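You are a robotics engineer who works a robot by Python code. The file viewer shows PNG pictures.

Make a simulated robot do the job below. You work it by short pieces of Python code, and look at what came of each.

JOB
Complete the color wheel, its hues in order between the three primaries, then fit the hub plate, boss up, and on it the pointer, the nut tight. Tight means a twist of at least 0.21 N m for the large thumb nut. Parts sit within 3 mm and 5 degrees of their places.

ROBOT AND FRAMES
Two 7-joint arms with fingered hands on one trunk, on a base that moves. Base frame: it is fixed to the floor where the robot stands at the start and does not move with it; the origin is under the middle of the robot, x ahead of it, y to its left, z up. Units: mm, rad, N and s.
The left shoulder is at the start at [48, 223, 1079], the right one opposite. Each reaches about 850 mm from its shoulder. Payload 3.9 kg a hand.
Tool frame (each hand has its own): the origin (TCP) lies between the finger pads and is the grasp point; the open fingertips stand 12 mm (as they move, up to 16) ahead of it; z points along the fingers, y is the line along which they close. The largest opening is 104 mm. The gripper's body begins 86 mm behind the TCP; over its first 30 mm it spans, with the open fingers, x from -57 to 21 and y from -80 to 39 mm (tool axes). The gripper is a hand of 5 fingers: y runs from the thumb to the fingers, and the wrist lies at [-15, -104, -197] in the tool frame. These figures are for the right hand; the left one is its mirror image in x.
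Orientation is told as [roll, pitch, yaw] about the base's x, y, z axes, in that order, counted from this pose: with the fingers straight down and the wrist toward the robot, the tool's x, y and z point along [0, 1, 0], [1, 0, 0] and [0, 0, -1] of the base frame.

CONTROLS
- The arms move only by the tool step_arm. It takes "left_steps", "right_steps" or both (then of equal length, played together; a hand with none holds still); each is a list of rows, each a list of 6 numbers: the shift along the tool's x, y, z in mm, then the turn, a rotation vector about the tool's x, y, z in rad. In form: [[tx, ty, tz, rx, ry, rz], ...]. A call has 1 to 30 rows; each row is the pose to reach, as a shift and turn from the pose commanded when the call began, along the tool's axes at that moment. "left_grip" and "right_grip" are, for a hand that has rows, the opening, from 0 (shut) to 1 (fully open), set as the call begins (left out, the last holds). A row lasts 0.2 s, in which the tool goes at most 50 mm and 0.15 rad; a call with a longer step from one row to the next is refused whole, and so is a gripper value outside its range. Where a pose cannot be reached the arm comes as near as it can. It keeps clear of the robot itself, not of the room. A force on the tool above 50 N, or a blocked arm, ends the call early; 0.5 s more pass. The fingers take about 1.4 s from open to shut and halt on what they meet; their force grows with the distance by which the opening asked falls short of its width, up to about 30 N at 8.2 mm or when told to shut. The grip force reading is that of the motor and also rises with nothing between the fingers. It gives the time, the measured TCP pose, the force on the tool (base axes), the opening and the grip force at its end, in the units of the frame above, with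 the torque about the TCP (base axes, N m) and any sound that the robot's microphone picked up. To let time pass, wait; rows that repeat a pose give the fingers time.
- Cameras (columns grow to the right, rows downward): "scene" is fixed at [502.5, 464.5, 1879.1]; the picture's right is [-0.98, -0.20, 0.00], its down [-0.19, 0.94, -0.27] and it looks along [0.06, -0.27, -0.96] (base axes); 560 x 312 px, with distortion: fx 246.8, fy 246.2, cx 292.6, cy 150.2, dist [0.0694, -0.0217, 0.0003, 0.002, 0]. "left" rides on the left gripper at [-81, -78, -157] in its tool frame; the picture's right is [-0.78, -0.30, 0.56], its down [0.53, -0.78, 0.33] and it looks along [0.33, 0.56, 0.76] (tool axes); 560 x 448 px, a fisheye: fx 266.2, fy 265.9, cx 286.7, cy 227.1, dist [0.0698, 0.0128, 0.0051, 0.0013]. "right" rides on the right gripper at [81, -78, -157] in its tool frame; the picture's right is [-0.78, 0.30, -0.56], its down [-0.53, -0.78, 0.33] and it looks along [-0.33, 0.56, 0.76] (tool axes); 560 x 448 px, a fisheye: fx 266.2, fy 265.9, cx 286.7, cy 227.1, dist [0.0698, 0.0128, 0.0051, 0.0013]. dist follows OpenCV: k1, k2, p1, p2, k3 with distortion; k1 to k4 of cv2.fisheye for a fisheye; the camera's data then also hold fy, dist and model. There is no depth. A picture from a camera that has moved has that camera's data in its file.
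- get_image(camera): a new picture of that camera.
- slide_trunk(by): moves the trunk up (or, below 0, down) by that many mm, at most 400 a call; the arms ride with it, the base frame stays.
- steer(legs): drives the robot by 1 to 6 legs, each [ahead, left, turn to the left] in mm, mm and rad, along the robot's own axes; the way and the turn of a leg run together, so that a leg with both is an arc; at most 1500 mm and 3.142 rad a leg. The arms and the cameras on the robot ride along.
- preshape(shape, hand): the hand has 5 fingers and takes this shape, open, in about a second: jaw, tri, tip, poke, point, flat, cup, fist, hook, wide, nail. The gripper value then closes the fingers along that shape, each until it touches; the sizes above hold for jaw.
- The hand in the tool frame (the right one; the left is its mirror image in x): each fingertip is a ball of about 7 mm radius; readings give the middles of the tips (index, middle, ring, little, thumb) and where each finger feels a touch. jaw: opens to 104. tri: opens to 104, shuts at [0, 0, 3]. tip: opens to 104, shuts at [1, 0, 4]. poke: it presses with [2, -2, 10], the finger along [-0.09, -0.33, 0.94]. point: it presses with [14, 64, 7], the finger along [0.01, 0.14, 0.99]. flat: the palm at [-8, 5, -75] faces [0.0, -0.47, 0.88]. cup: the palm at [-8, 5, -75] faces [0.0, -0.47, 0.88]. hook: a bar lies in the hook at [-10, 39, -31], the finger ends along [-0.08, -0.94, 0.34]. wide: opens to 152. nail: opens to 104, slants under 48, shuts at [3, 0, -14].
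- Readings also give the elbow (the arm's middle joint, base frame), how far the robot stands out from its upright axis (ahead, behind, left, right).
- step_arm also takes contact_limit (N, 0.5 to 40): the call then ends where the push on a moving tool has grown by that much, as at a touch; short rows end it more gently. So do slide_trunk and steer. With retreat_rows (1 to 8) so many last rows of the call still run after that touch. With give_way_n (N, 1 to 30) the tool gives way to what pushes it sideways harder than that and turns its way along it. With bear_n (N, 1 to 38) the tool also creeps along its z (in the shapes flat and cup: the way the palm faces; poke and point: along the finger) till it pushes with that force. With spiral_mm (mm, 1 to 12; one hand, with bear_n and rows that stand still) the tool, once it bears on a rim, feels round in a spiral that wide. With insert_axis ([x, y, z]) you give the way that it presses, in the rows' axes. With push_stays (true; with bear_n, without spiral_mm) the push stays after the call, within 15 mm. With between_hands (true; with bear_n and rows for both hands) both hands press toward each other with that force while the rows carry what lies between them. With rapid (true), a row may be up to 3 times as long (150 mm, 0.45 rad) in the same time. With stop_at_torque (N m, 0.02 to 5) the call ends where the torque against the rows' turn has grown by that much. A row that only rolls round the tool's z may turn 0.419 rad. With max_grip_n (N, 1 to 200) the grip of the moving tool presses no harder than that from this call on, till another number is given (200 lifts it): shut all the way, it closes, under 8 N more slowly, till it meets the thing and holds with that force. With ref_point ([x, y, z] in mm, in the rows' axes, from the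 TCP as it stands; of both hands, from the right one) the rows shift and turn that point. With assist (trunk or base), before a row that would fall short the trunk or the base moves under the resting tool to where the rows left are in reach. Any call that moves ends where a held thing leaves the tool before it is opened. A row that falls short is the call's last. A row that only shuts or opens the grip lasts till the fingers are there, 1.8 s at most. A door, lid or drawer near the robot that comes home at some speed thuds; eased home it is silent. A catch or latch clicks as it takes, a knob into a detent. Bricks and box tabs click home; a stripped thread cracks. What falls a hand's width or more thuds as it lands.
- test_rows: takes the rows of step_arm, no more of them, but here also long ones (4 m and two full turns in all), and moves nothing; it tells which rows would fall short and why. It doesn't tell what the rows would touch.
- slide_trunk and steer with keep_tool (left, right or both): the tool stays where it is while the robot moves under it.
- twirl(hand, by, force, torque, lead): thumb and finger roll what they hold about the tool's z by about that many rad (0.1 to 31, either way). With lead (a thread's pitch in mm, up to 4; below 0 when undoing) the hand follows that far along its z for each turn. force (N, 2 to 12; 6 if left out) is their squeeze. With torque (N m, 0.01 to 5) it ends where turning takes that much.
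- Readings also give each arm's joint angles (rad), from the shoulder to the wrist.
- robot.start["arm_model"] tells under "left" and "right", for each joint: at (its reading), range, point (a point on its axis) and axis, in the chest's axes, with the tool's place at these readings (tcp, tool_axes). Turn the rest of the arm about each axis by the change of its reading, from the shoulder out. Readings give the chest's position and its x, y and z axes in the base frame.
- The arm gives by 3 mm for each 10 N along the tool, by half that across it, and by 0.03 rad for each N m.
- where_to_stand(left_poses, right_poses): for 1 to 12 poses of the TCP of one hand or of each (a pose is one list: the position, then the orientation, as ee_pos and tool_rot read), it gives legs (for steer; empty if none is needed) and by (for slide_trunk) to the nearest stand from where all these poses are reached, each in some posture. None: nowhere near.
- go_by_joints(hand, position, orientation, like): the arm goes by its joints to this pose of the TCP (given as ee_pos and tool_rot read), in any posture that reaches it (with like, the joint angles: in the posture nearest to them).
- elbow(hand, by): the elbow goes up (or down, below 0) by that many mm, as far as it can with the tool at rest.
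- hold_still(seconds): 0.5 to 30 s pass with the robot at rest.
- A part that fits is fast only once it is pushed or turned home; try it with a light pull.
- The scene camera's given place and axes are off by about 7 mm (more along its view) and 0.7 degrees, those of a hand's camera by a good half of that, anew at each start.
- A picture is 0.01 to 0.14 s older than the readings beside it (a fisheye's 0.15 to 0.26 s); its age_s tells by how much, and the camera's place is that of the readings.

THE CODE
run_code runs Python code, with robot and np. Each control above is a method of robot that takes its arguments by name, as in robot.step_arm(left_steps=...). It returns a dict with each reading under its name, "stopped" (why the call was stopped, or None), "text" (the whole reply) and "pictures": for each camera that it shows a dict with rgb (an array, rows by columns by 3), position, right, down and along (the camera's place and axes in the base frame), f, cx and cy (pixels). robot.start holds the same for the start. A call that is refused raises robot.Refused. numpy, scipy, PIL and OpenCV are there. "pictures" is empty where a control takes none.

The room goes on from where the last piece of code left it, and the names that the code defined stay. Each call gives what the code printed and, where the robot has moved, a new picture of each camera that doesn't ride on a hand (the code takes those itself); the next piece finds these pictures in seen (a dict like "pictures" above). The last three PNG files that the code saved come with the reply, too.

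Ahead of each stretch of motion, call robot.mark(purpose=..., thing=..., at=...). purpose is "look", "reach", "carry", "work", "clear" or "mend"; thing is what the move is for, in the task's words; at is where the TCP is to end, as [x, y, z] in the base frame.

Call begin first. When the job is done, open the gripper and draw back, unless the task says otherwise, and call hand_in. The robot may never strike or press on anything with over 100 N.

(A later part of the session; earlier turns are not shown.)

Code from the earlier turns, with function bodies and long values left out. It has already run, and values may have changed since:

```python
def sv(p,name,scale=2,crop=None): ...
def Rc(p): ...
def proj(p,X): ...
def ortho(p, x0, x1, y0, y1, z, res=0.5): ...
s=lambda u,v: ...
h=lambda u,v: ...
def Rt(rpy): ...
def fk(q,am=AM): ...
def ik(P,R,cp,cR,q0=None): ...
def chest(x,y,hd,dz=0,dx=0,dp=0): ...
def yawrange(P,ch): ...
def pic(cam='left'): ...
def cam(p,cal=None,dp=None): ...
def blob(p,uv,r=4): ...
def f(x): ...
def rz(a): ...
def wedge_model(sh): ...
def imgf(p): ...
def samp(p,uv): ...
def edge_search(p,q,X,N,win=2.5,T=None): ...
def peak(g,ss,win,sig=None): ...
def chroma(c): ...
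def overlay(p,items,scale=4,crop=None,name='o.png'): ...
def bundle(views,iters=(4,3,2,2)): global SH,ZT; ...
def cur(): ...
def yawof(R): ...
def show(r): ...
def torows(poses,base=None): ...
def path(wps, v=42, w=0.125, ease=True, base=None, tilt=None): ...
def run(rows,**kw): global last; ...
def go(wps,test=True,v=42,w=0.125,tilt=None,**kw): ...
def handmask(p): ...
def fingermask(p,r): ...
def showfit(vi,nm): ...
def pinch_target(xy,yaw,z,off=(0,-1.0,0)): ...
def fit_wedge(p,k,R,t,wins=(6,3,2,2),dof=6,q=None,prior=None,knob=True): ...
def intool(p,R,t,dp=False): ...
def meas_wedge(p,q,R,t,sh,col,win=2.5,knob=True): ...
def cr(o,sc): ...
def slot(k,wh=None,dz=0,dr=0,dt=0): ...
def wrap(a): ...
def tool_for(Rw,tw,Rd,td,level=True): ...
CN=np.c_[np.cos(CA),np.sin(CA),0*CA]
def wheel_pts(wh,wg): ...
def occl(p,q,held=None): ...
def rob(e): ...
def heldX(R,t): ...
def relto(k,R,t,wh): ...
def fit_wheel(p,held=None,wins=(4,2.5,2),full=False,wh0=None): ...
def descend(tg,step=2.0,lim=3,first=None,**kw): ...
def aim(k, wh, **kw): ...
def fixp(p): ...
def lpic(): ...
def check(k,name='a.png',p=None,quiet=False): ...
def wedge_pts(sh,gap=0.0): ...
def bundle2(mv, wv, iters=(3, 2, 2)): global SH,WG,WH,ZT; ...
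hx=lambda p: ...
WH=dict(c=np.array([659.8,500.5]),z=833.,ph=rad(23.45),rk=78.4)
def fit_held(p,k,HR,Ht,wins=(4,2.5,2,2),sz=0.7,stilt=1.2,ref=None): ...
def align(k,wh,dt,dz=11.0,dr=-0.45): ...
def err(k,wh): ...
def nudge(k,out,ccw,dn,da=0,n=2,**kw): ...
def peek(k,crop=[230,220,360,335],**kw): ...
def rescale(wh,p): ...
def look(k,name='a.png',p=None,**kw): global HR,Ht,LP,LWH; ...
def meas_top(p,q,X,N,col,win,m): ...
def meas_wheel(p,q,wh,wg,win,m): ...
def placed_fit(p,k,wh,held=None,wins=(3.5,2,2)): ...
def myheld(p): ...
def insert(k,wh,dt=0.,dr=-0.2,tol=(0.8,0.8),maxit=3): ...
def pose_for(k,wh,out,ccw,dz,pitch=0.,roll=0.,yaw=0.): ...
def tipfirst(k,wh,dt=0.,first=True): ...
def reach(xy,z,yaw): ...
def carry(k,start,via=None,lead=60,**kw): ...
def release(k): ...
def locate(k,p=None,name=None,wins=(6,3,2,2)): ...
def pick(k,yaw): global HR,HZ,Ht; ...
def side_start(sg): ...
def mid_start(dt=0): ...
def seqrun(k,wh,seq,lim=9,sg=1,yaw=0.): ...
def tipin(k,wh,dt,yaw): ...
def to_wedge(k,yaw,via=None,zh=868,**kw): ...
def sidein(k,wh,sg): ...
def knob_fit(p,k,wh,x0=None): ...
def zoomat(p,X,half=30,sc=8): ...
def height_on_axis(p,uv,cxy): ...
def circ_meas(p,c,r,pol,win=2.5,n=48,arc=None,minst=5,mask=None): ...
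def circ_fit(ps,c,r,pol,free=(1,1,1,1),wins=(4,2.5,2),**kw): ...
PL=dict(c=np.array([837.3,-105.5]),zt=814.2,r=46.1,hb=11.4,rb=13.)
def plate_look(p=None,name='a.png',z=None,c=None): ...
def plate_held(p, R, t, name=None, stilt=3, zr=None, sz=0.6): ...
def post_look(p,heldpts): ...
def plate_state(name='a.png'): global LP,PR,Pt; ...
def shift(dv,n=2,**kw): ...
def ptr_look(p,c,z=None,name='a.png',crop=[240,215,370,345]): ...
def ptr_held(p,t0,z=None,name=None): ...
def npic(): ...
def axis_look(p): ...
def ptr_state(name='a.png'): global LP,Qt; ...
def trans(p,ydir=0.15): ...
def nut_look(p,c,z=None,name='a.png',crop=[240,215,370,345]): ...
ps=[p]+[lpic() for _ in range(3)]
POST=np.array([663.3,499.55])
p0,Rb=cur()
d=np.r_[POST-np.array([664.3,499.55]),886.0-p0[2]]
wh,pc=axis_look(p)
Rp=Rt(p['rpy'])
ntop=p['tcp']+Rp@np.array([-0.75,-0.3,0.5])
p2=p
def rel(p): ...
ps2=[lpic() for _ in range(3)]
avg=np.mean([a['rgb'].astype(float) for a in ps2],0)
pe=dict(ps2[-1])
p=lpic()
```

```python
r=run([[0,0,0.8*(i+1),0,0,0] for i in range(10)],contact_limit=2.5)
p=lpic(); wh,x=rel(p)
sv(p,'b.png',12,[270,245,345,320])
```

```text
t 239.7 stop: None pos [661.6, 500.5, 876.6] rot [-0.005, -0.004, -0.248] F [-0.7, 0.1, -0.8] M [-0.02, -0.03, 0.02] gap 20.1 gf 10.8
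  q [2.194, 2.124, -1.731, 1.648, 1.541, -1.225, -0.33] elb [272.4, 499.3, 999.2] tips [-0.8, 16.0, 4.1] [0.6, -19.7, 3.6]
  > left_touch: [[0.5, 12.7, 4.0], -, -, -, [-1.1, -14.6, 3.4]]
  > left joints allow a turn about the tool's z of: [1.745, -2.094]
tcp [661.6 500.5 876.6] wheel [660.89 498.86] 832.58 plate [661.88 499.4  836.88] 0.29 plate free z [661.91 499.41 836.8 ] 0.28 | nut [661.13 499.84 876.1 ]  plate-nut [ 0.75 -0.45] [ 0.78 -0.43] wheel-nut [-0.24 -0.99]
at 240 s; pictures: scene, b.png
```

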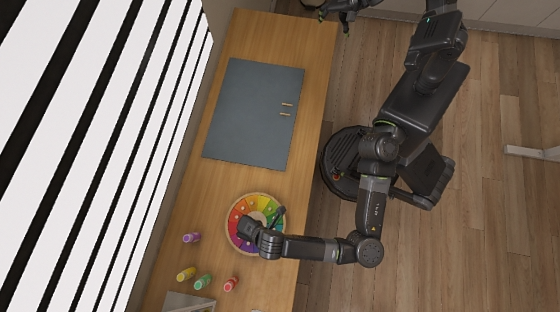

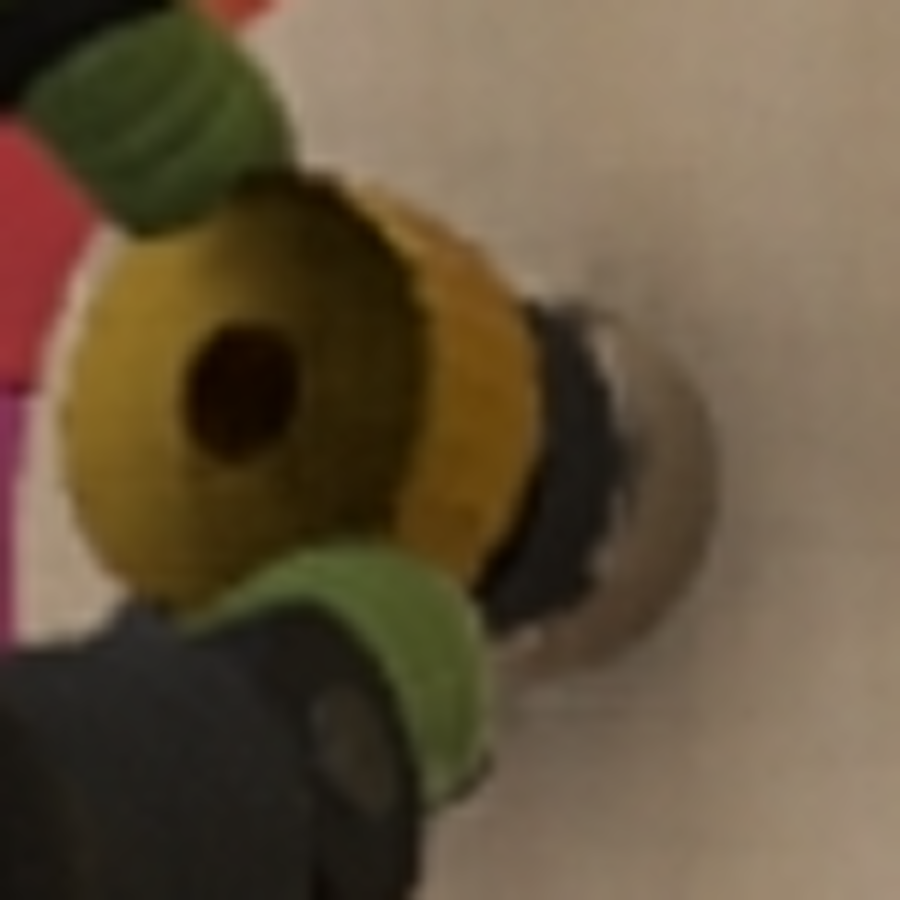

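```python
Rb=cur()[1]; dl=Rb.T@np.array([0.5,-0.3,0])
r=run([[dl[0],dl[1],0.8*(i+1),0,0,0] for i in range(9)],contact_limit=2.5)
p=lpic(); wh,x=rel(p)
sv(p,'b.png',12,[270,245,345,320])
```

```text
t 241.0 stop: stopped in row 4 (left hand): the force on the tool changed by as much as was asked; the commanded pose now lies on the row's line, as far along as the tool got pos [661.8, 500.4, 876.4] rot [-0.003, -0.006, -0.248] F [-0.8, -0.8, 1.3] M [0.01, -0.01, 0.02] gap 19.8 gf 10.7
  q [2.194, 2.122, -1.733, 1.646, 1.543, -1.222, -0.33] elb [272.4, 499.3, 999.2] tips [-0.8, 16.0, 4.1] [0.6, -19.7, 3.6]
  > left_touch: [[0.2, 12.9, 4.1], -, -, -, [-0.2, -15.3, 3.1]]
  > left joints allow a turn about the tool's z of: [1.745, -2.094]
  > stopped in row 4 (left hand): the force on the tool changed by as much as was asked; the commanded pose now lies on the row's line, as far along as the tool got
tcp [661.8 500.4 876.4] wheel [660.71 499.29] 833.55 plate [661.79 499.63 837.85] 0.3 plate free z [661.75 499.61 837.95] 0.3 | nut [661.33 499.74 875.9 ]  plate-nut [ 0.46 -0.12] [ 0.42 -0.14] wheel-nut [-0.62 -0.46]
at 241 s; pictures: scene, b.png
```

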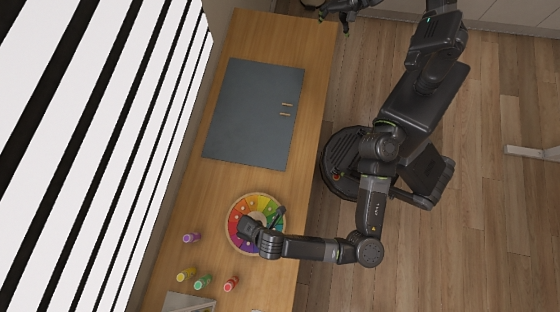

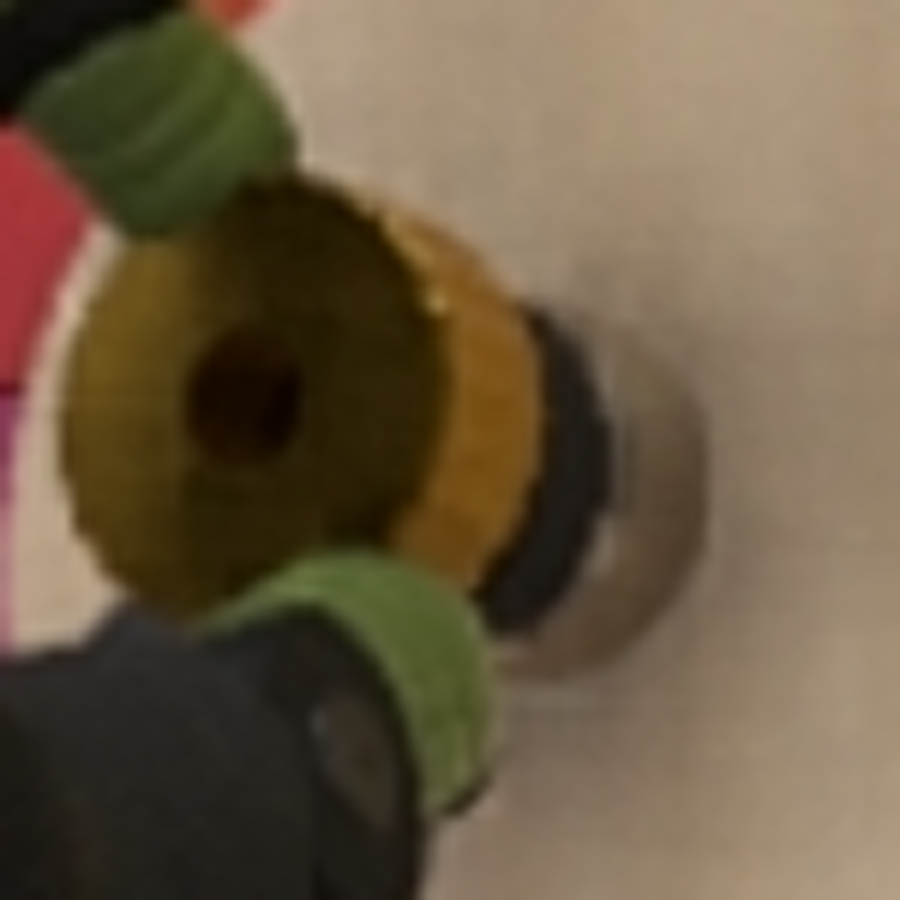

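```python
p_before=p
p0,_=cur()
robot.mark(purpose='work',thing='thumb nut',at=[p0[0],p0[1],p0[2]-6])
last=robot.twirl(hand='left',by=12.6,force=6,torque=0.1,lead=1.25)
show(last); print(last['text'])
p=lpic(); wh,x=rel(p); print(np.degrees(wh['ph']))
sv(p,'b.png',12,[270,245,345,320])
```

```text
t 280.9 stop: None pos [661.5, 500.8, 875.7] rot [-0.003, -0.004, -0.248] F [0.5, 0.4, -0.8] M [0.02, 0.01, 0.01] gap 29.2 gf 0.1
  q [2.192, 2.124, -1.74, 1.648, 1.541, -1.216, -0.33] elb [272.4, 499.3, 999.2] tips [-0.9, 21.5, 5.1] [0.4, -23.5, 3.0]
  > fingers rolled: 12.566
  > strokes: 20
time_s: 280.9
left_ee_pos: [661.5, 500.8, 875.7]
left_tool_rot: [-0.003, -0.004, -0.248]
left_force: [0.5, 0.4, -0.8]
left_moment: [0.02, 0.01, 0.01]
left_finger_gap: 29.2
left_finger_force: 0.1
left_shape: tip
left_fingertips: [[-0.9, 21.5, 5.1], [7.9, -2.6, -52.4], [25.8, -5.3, -59.2], [37.6, -7.1, -65.0], [0.4, -23.5, 3.0]]
left_joint angles: [2.192, 2.124, -1.74, 1.648, 1.541, -1.216, -0.33]
left_elbow: [272.4, 499.3, 999.2]
right_ee_pos: [498.2, -262.1, 1079.9]
right_tool_rot: [-0.002, -0.001, -0.413]
right_force: [0.8, 0.1, -0.6]
right_moment: [-0.03, 0.01, 0.0]
right_finger_gap: 103.6
right_finger_force: 0.0
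right_shape: jaw
right_fingertips: [[5.6, 58.0, 3.3], [-10.4, 58.6, 3.5], [-27.1, 59.2, -0.3], [-42.8, 57.7, -18.9], [0.3, -58.5, 2.2]]
right_joint angles: [2.426, 0.649, -1.656, 2.063, 1.602, -1.506, 1.41]
right_elbow: [216.5, -480.5, 1252.2]
trunk travel left (down, up): [-196.0, 195.0]
robot x, y, heading: [146.2, -7.3, -0.413]
stands out: [502.0, 417.0, 736.0, 468.0]
chest position: [154.1, -7.1, 1080.0]
chest axes: [[0.9069, -0.3986, -0.1365], [0.4021, 0.9156, -0.0018], [0.1256, -0.0533, 0.9906]]
fingers rolled: 12.566
strokes: 20
tcp [661.5 500.8 875.7] wheel [660.24 499.79] 835.26 plate [661.27 500.08 839.56] 0.33 plate free z [661.32 500.1  839.42] 0.32 | nut [661.03 500.14 875.2 ]  plate-nut [ 0.24 -0.06] [ 0.29 -0.04] wheel-nut [-0.78 -0.36]
23.36054174541316
at 281 s; pictures: scene, b.png
```

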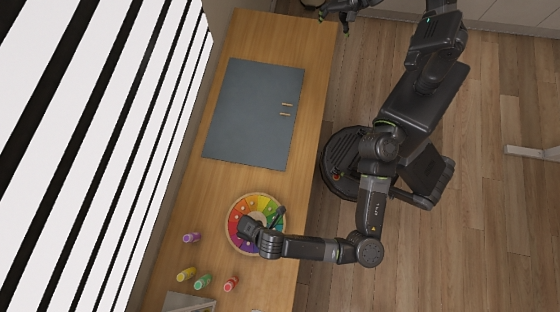

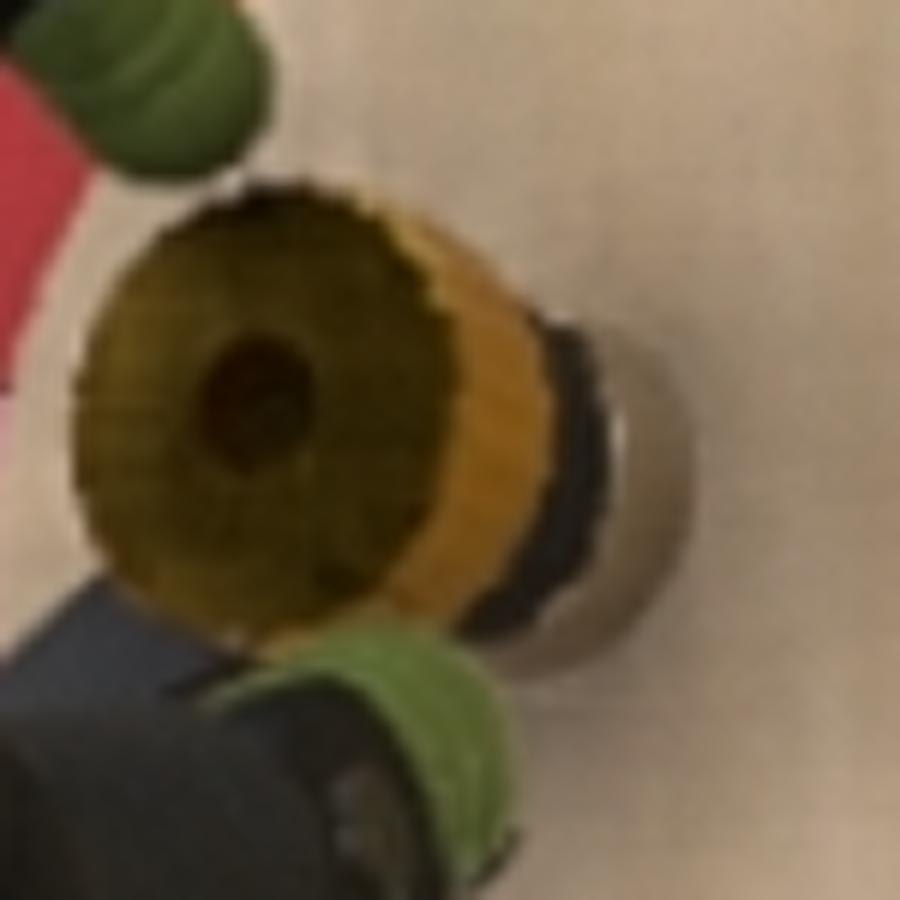

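```python
def nut_h(p,name='a.png'):
    wh,x=rel(p)
    x2,_,_=circ_fit([p],x[:3],PL['r'],1,free=(1,1,1,0),wins=(2,2),n=72)
    nt=p['tcp']+Rt(p['rpy'])@np.array([-0.75,-0.3,1.5])
    pm=dict(p);
    h,n,rms=circ_fit([p],nt,4.05,-1,free=(1,1,0,0),wins=(4,3,2),n=24,minst=2)
    t,n2,rms2=circ_fit([p],h[:3],13.2,0,free=(1,1,0,0),wins=(2,1.5),arc=(-1,0.2),minst=4)
    c=cam(p)['position'];out=[]
    for v in (h[:3],t[:3]):
        d=v-c;s=((x2[:2]-c[:2])@d[:2])/(d[:2]@d[:2]);P=c+s*d
        out.append(P[2]-x2[2]); print('  top over plate',round(P[2]-x2[2],2),'side miss',round(np.linalg.norm(P[:2]-x2[:2]),2),'in tool',(Rt(p['rpy']).T@(P-p['tcp'])).round(1))
    q=cam(p);zt=x2[2]+np.mean(out);a=x2[:2]
    overlay(p,[(proj(q,np.r_[a,zt]+CN[::3]*13.2),(255,0,0)),(proj(q,np.r_[a,zt-13.3]+CN[::3]*13.2),(0,0,255)),(proj(q,np.r_[a,zt]+CN[::8]*4.05),(0,255,0)),(proj(q,np.r_[a,x2[2]+11.4]+CN[::3]*12),(255,255,0)),(proj(q,np.r_[a,x2[2]]+CN[::3]*13),(255,0,255))],12,crop=[270,245,345,320],name=name)
    return out,wh
nut_h(p_before,'a.png');nut_h(p,'b.png')
```

```text
tcp [661.8 500.4 876.4] wheel [660.71 499.29] 833.55 plate [661.79 499.63 837.85] 0.3 plate free z [661.75 499.61 837.95] 0.3 | nut [661.33 499.74 875.9 ]  plate-nut [ 0.46 -0.12] [ 0.42 -0.14] wheel-nut [-0.62 -0.46]
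  top over plate 36.91 side miss 0.23 in tool [-0.6 -0.   1.5]
  top over plate 37.32 side miss 0.54 in tool [-0.4 -0.2  1.1]
tcp [661.5 500.8 875.7] wheel [660.24 499.79] 835.26 plate [661.27 500.08 839.56] 0.33 plate free z [661.32 500.1  839.42] 0.32 | nut [661.03 500.14 875.2 ]  plate-nut [ 0.24 -0.06] [ 0.29 -0.04] wheel-nut [-0.78 -0.36]
  top over plate 33.36 side miss 0.13 in tool [-0.6 -0.1  2.9]
  top over plate 33.82 side miss 0.22 in tool [-0.6 -0.2  2.5]
at 281 s; pictures: a.png, b.png
```

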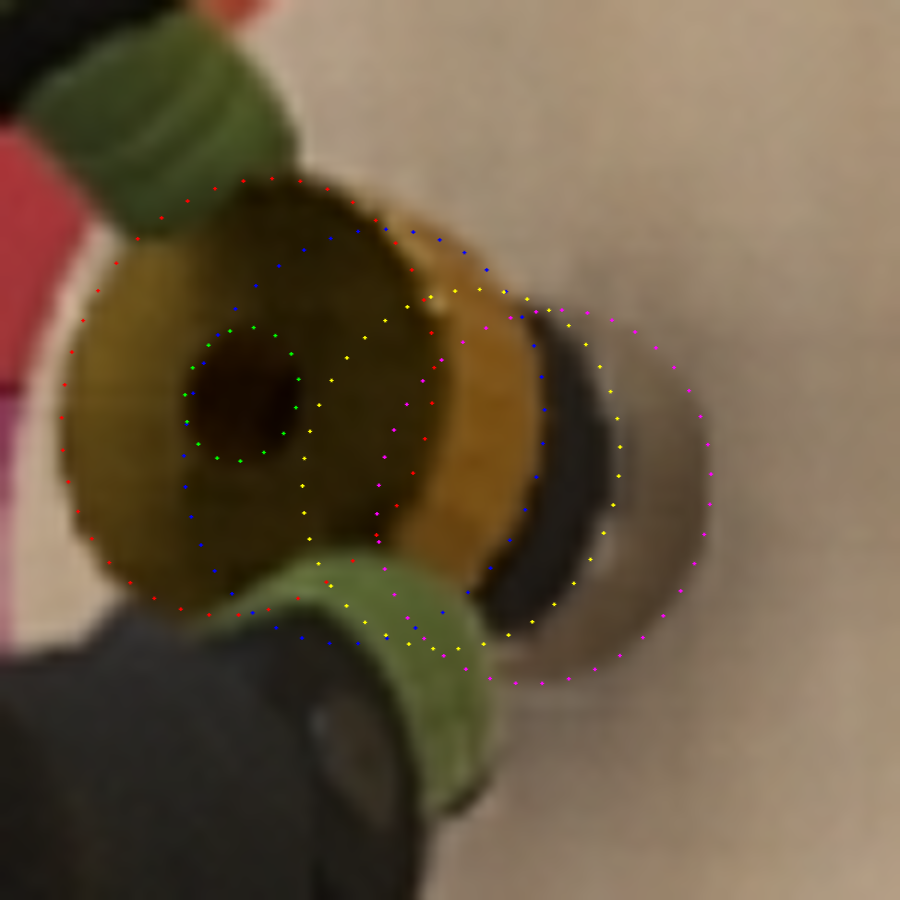

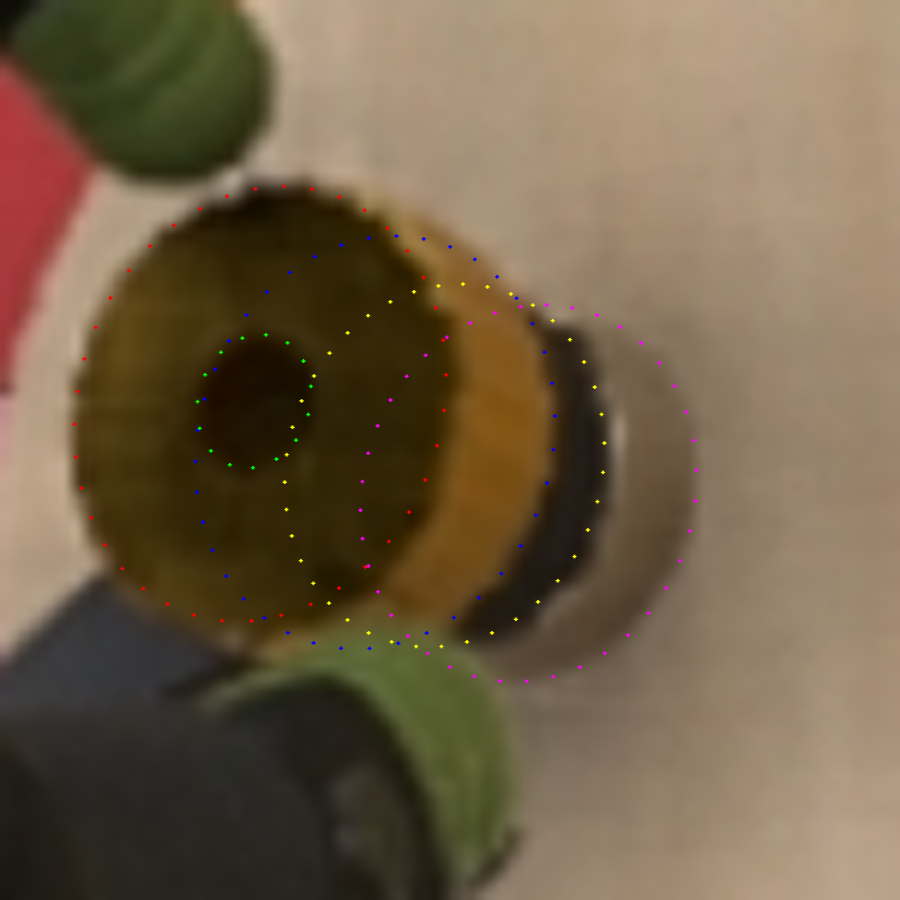

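```python
r=run([[-0.3,0,1.1,0,0,0],[-0.5,0,2.2,0,0,0]])
last=robot.twirl(hand='left',by=12.6,force=6,torque=0.08,lead=1.75)
show(last); print(last['text'][-400:])
p=lpic(); o,wh=nut_h(p,'b.png'); print(np.degrees(wh['ph']))
sv(p,'a.png',2,None)
```

```text
t 281.6 stop: None pos [662.1, 499.6, 872.7] rot [-0.003, -0.006, -0.248] F [-0.7, 0.0, -0.2] M [-0.02, -0.03, 0.01] gap 28.6 gf 0.0
  q [2.192, 2.128, -1.745, 1.649, 1.541, -1.21, -0.332] elb [271.0, 496.7, 998.2] tips [0.1, 21.9, 5.3] [-0.7, -22.5, 3.7]
  > left joints allow a turn about the tool's z of: [1.92, -2.269]
t 302.3 stop: the twist at the wrist rose to the torque asked for pos [662.4, 500.8, 870.3] rot [-0.005, -0.003, -0.254] F [0.0, 0.2, 0.3] M [-0.02, 0.0, 0.0] gap 21.5 gf 0.1
  q [2.192, 2.126, -1.751, 1.642, 1.548, -1.208, -0.342] elb [269.5, 498.4, 996.7] tips [-8.5, 20.1, 5.0] [9.2, -21.4, 4.4]
  > left_mean force: [-0.23, -0.25, -0.08]
  > fingers rolled: 5.794
  > strokes: 9
  > stopped: the twist at the wrist rose to the torque asked for
 1.41]
right_elbow: [213.2, -476.2, 1252.8]
trunk travel left (down, up): [-196.0, 195.0]
robot x, y, heading: [146.3, -7.3, -0.413]
stands out: [502.0, 417.0, 736.0, 468.0]
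chest position: [154.1, -7.1, 1080.0]
chest axes: [[0.9069, -0.3986, -0.1365], [0.4021, 0.9156, -0.0018], [0.1257, -0.0533, 0.9906]]
fingers rolled: 5.794
strokes: 9
stopped: the twist at the wrist rose to the torque asked for
tcp [662.4 500.8 870.3] wheel [661.05 499.89] 833.38 plate [662.06 500.21 837.68] 0.3 plate free z [662.13 500.24 837.49] 0.27 | nut [661.92 500.15 869.8 ]  plate-nut [0.14 0.06] [0.21 0.1 ] wheel-nut [-0.87 -0.26]
  top over plate 32.33 side miss 0.23 in tool [-0.4 -0.3  0.5]
  top over plate 32.44 side miss 0.72 in tool [-0.1 -0.6  0.4]
23.4604808083521
at 302 s; pictures: scene, b.png, a.png
```

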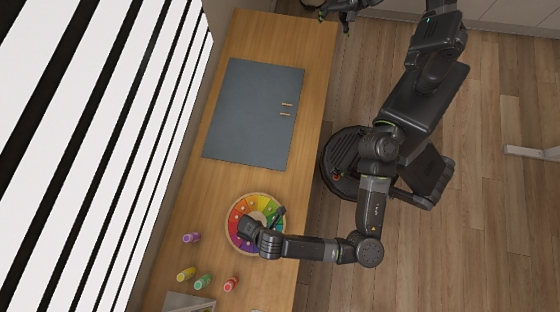

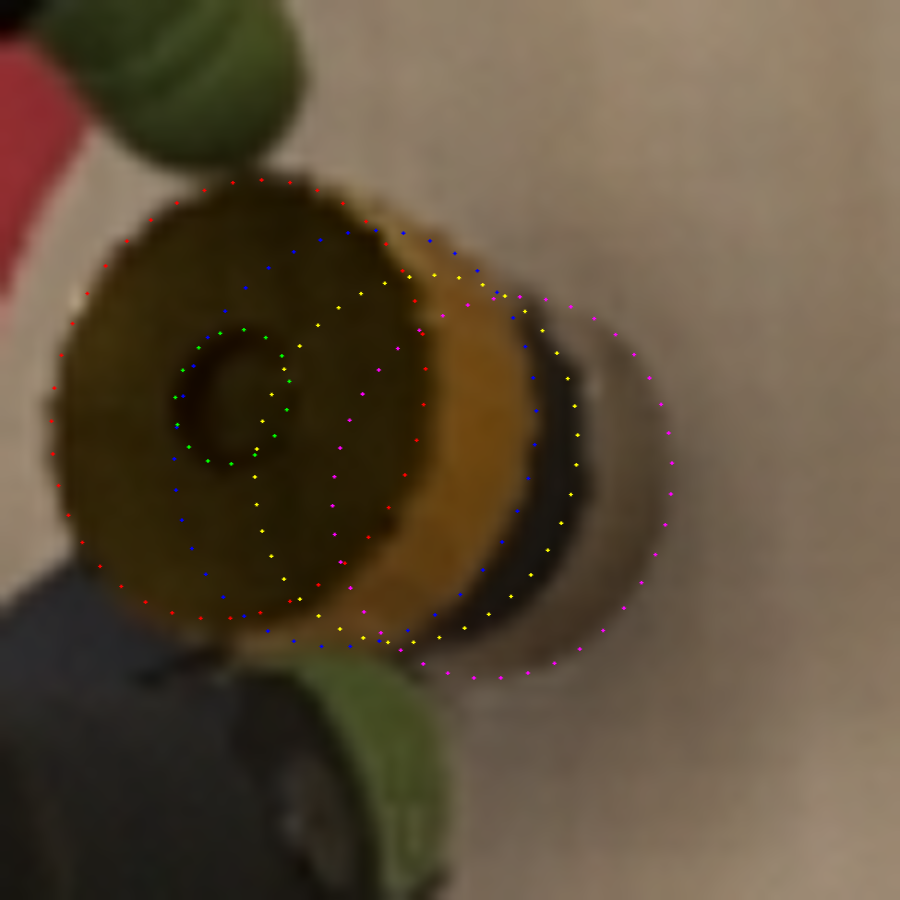

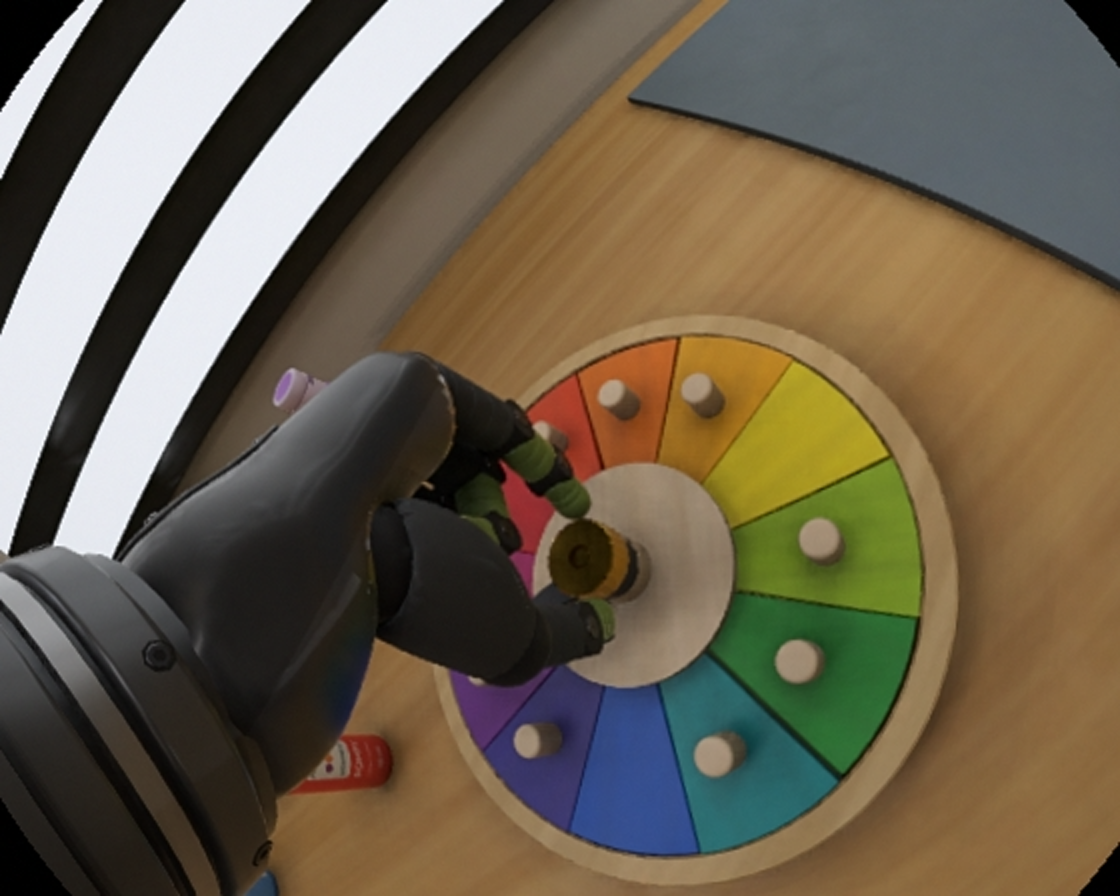

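```python
robot.mark(purpose='work',thing='thumb nut',at=cur()[0].round(1).tolist())
last=robot.twirl(hand='left',by=0.5,force=12,torque=0.28)
show(last); print(last['text'][-200:])
p=lpic(); o,wh=nut_h(p,'b.png'); print(np.degrees(wh['ph']))
sv(p,'a.png',2,None)
```

```text
t 311.3 stop: None pos [662.2, 500.9, 870.2] rot [-0.005, -0.003, -0.254] F [0.2, -0.4, -0.5] M [-0.03, 0.01, 0.02] gap 33.8 gf 0.1
  q [2.192, 2.126, -1.751, 1.642, 1.548, -1.208, -0.342] elb [270.3, 499.0, 995.5] tips [0.2, 21.4, 4.4] [1.0, -25.3, 2.6]
  > left_mean force: [0.31, -0.1, 0.01]
  > fingers rolled: 0.506
  > strokes: 3
ds out: [502.0, 417.0, 736.0, 468.0]
chest position: [154.1, -7.1, 1080.0]
chest axes: [[0.907, -0.3985, -0.1365], [0.402, 0.9156, -0.0018], [0.1257, -0.0532, 0.9906]]
fingers rolled: 0.506
strokes: 3
tcp [662.2 500.9 870.2] wheel [661.1  499.54] 833.58 plate [662.11 499.94 837.88] 0.26 plate free z [662.16 499.96 837.77] 0.25 | nut [661.72 500.25 869.7 ]  plate-nut [ 0.39 -0.3 ] [ 0.43 -0.29] wheel-nut [-0.62 -0.7 ]
  top over plate 31.18 side miss 0.42 in tool [-0.6 -0.1  1.3]
  top over plate 32.43 side miss 0.49 in tool [-0.6 -0.2  0. ]
23.40313563653879
at 311 s; pictures: scene, b.png, a.png
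```

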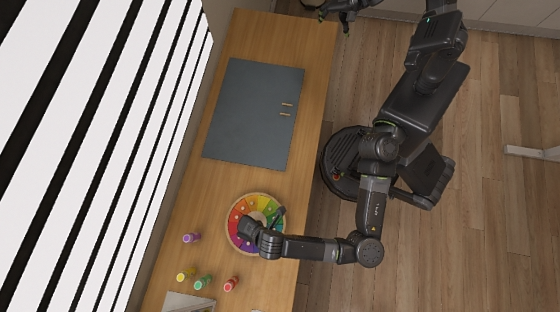

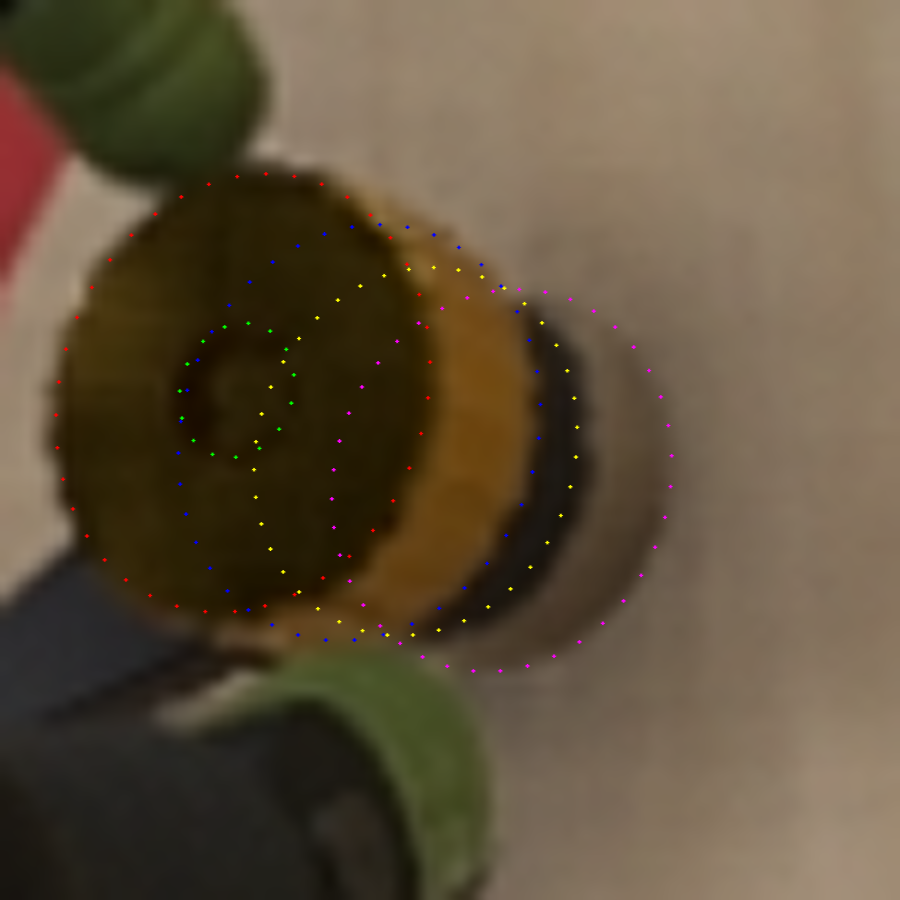

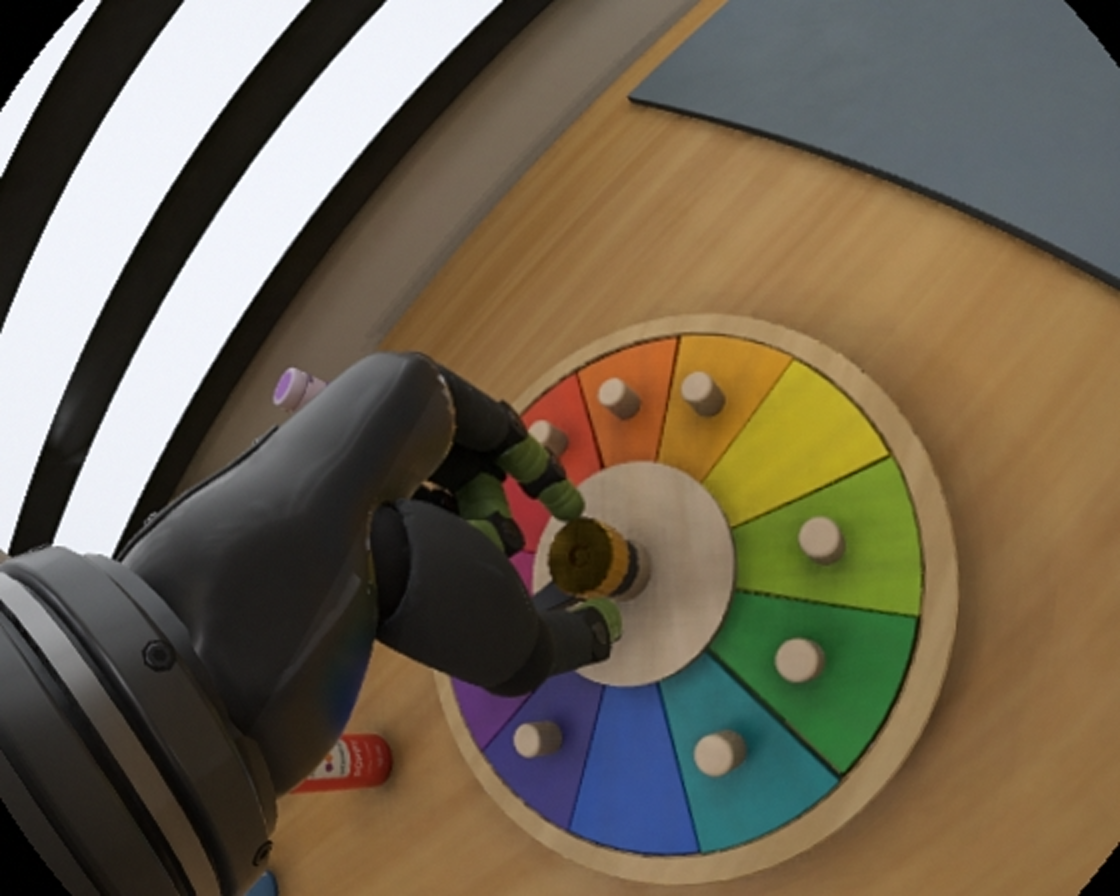

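```python
pprev=p
last=robot.twirl(hand='left',by=0.5,force=12,torque=0.28)
show(last); print(last['text'][-200:])
p=lpic(); o,wh=nut_h(p,'b.png'); print(np.degrees(wh['ph']))
```

```text
t 360.4 stop: it turns too hard, or the strokes slip, at about 0.27 N m pos [663.8, 483.8, 875.0] rot [-0.014, -0.013, 0.134] F [0.2, -0.3, 0.3] M [0.03, 0.0, 0.0] gap 44.5 gf 0.1
  q [1.97, 2.14, -1.684, 1.848, 1.299, -1.075, 0.29] elb [256.8, 505.6, 1031.2] tips [0.6, 29.0, 4.0] [-0.1, -29.9, 2.4]
  > fingers rolled: 0.332
  > strokes: 2
  > stopped: it turns too hard, or the strokes slip, at about 0.27 N m
080.2]
chest axes: [[0.9071, -0.3986, -0.1354], [0.4021, 0.9156, -0.0016], [0.1246, -0.053, 0.9908]]
fingers rolled: 0.332
strokes: 2
stopped: it turns too hard, or the strokes slip, at about 0.27 N m
tcp [663.8 483.8 875. ] wheel [659.97 502.03] 834.08 plate [660.86 503.08 838.38] 0.41 plate free z [660.88 503.11 838.28] 0.4 | nut [663.61 483.01 874.51]  plate-nut [-2.75 20.07] [-2.73 20.1 ] wheel-nut [-3.64 19.02]
  top over plate 15.47 side miss 13.92 in tool [10.   9.3 21.2]
  top over plate 15.32 side miss 14.94 in tool [ 9.2 10.  21.4]
27.23318009892158
at 360 s; pictures: scene, b.png
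```

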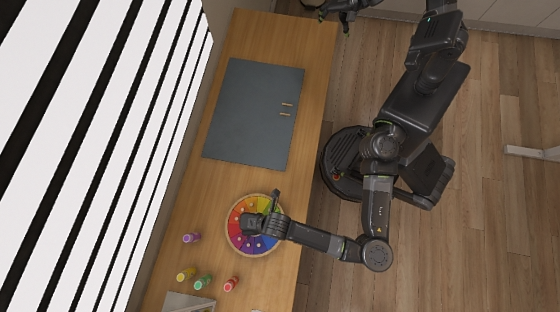

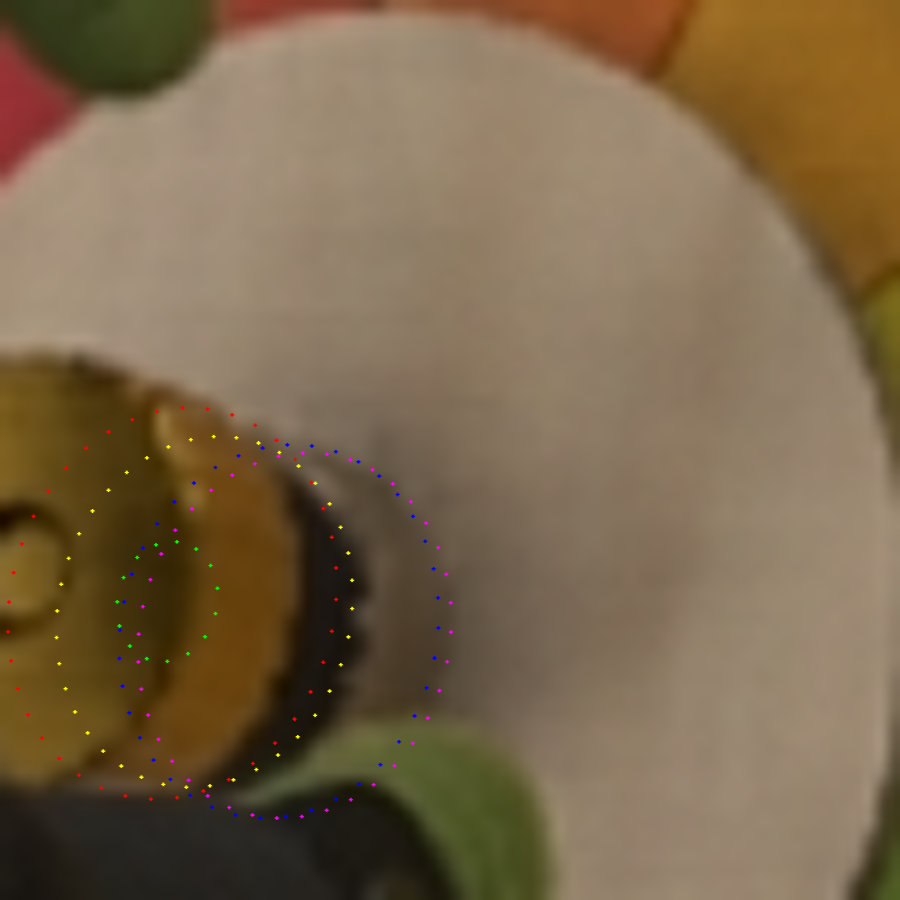

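```python
print(last['text'])
sv(p,'a.png',2,None)
sv(p,'b.png',6,[215,200,375,360])
s=pic('scene'); sv(s,'c.png',8,[205,175,315,275])
WHold=dict(WH); 
wh,_,iw=fit_wheel(p,np.r_[wh['c'],837]+CN*48,wh0=wh); print(wh,iw['n'],iw['rms'])
```

```text
time_s: 360.4
left_ee_pos: [663.8, 483.8, 875.0]
left_tool_rot: [-0.014, -0.013, 0.134]
left_force: [0.2, -0.3, 0.3]
left_moment: [0.03, 0.0, 0.0]
left_finger_gap: 44.5
left_finger_force: 0.1
left_shape: tip
left_fingertips: [[0.6, 29.0, 4.0], [9.2, -3.2, -48.0], [24.6, -7.1, -53.6], [35.5, -8.1, -62.3], [-0.1, -29.9, 2.4]]
left_joint angles: [1.97, 2.14, -1.684, 1.848, 1.299, -1.075, 0.29]
left_elbow: [256.8, 505.6, 1031.2]
right_ee_pos: [498.2, -262.2, 1079.9]
right_tool_rot: [-0.002, -0.001, -0.413]
right_force: [0.4, 0.7, -0.1]
right_moment: [0.01, -0.02, -0.01]
right_finger_gap: 103.6
right_finger_force: 0.1
right_shape: jaw
right_fingertips: [[5.6, 58.0, 3.3], [-10.4, 58.6, 3.5], [-27.1, 59.2, -0.3], [-42.8, 57.7, -18.9], [0.3, -58.5, 2.2]]
right_joint angles: [2.424, 0.649, -1.658, 2.063, 1.6, -1.504, 1.41]
right_elbow: [215.2, -478.7, 1254.7]
trunk travel left (down, up): [-199.0, 192.0]
robot x, y, heading: [146.2, -7.3, -0.413]
stands out: [502.0, 417.0, 722.0, 468.0]
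chest position: [153.5, -7.9, 1080.2]
chest axes: [[0.9071, -0.3986, -0.1354], [0.4021, 0.9156, -0.0016], [0.1246, -0.053, 0.9908]]
fingers rolled: 0.332
strokes: 2
stopped: it turns too hard, or the strokes slip, at about 0.27 N m
{'c': array([659.97306696, 502.02559232]), 'z': np.float64(834.0714281887798), 'ph': np.float64(0.47568154367298243), 'rk': 77.9, 'tl': array([-0.49924995,  0.07521445])} 240 0.73
at 360 s; pictures: a.png, b.png, c.png
```

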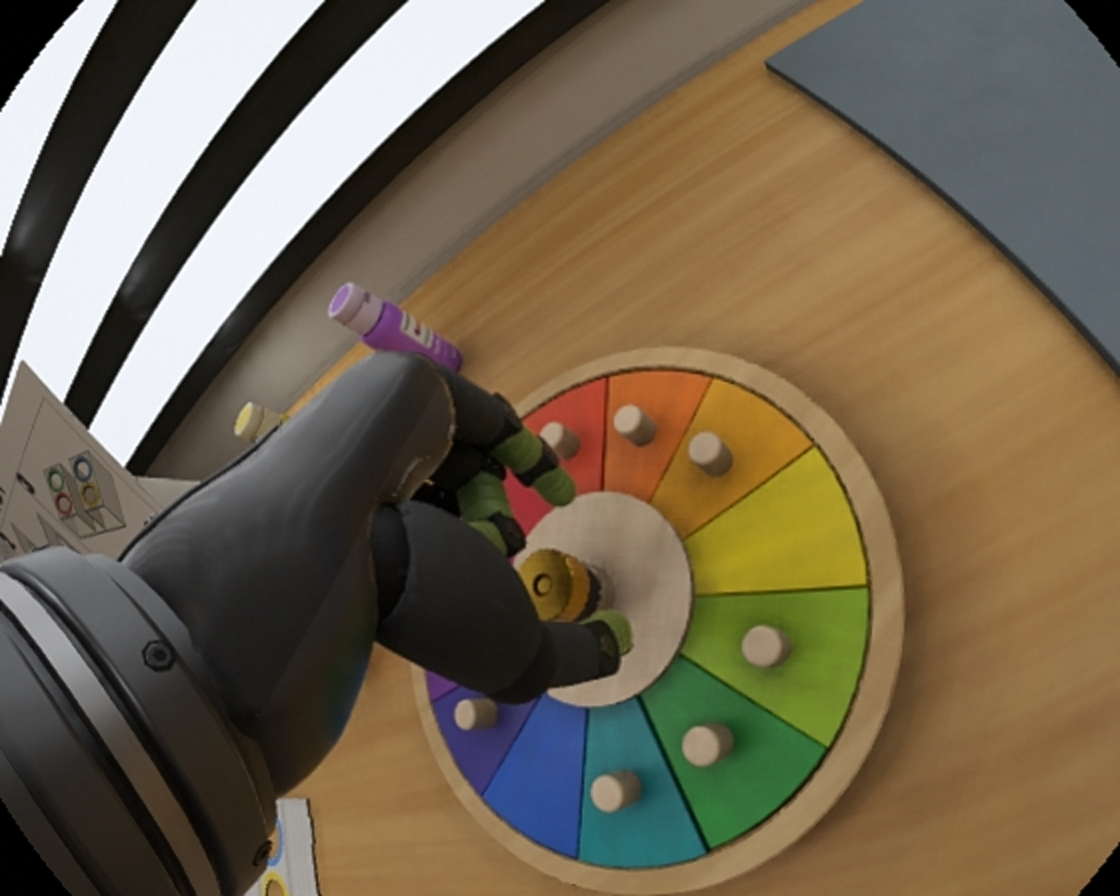

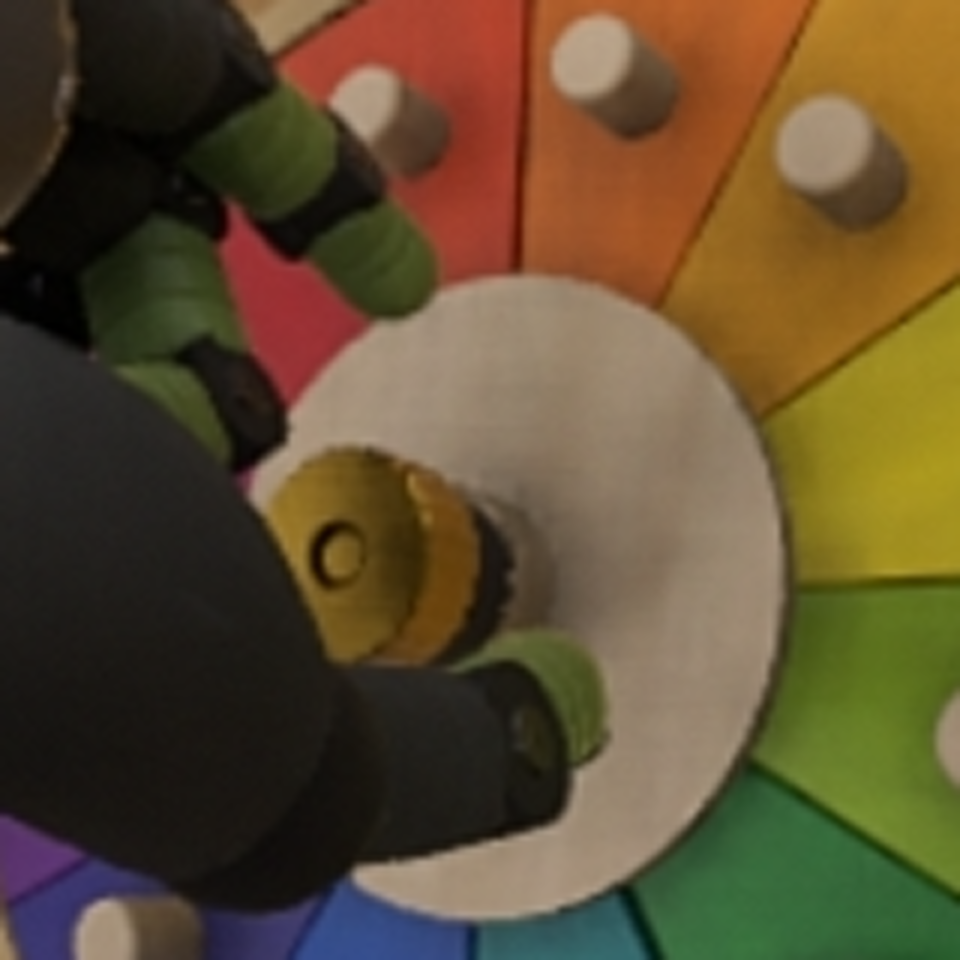

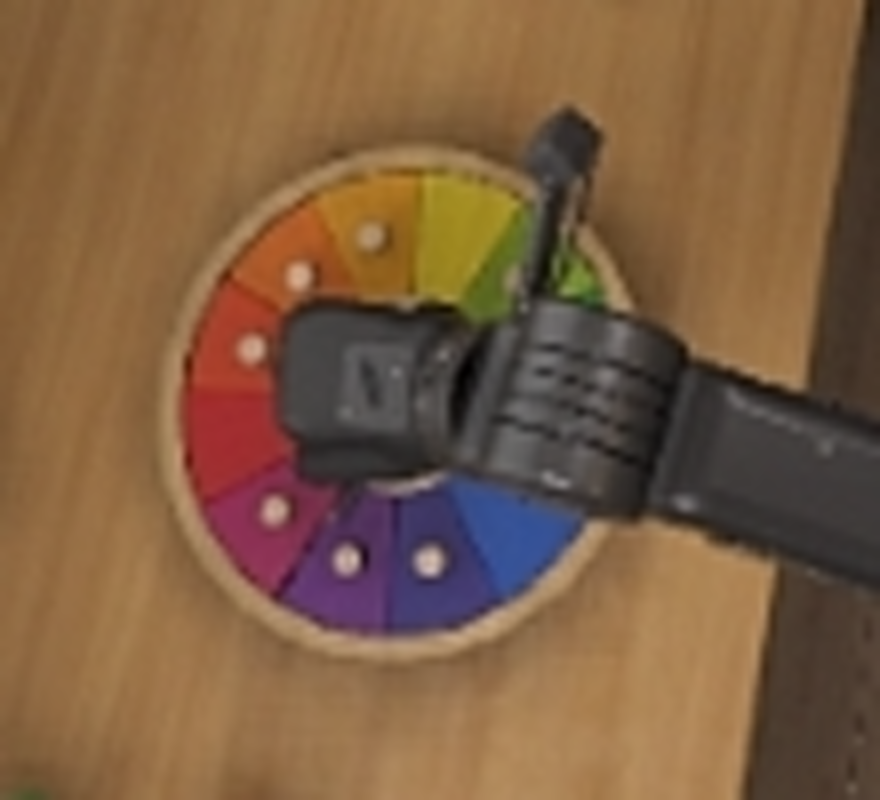

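```python
WH['c']=wh['c'].copy()+[1,1];WH['ph']=wh['ph']
AX=np.array([660.9,503.1]); ZT=838.3+32.0
robot.mark(purpose='mend',thing='thumb nut',at=[660.9,503.1,870.0])
last=robot.preshape(shape='tri',hand='left'); show(last); print(last['left_fingertips'])
p=lpic(); wh,x=rel(p); print(np.degrees(wh['ph']))
sv(p,'a.png',2,None)
```

```text
t 361.3 stop: None pos [664.0, 483.8, 875.1] rot [-0.013, -0.011, 0.129] F [0.1, 0.9, 0.6] M [0.0, 0.03, 0.01] gap 96.8 gf 0.1
  q [1.972, 2.138, -1.684, 1.847, 1.3, -1.077, 0.286] elb [256.8, 505.6, 1031.2] tips [-7.7, 57.8, 3.0] [0.2, -58.2, 2.1]
[[-7.7, 57.8, 3.0], [9.4, 52.0, 4.8], [24.6, -7.1, -53.6], [35.5, -8.1, -62.3], [0.2, -58.2, 2.1]]
tcp [664.  483.8 875.1] wheel [660.86 502.6 ] 833.67 plate [661.73 503.65 837.97] 0.26 plate free z [661.58 503.55 838.3 ] 0.23 | nut [663.81 483.01 874.61]  plate-nut [-2.08 20.64] [-2.22 20.54] wheel-nut [-2.94 19.59]
24.111214673967783
at 361 s; pictures: scene, a.png
```

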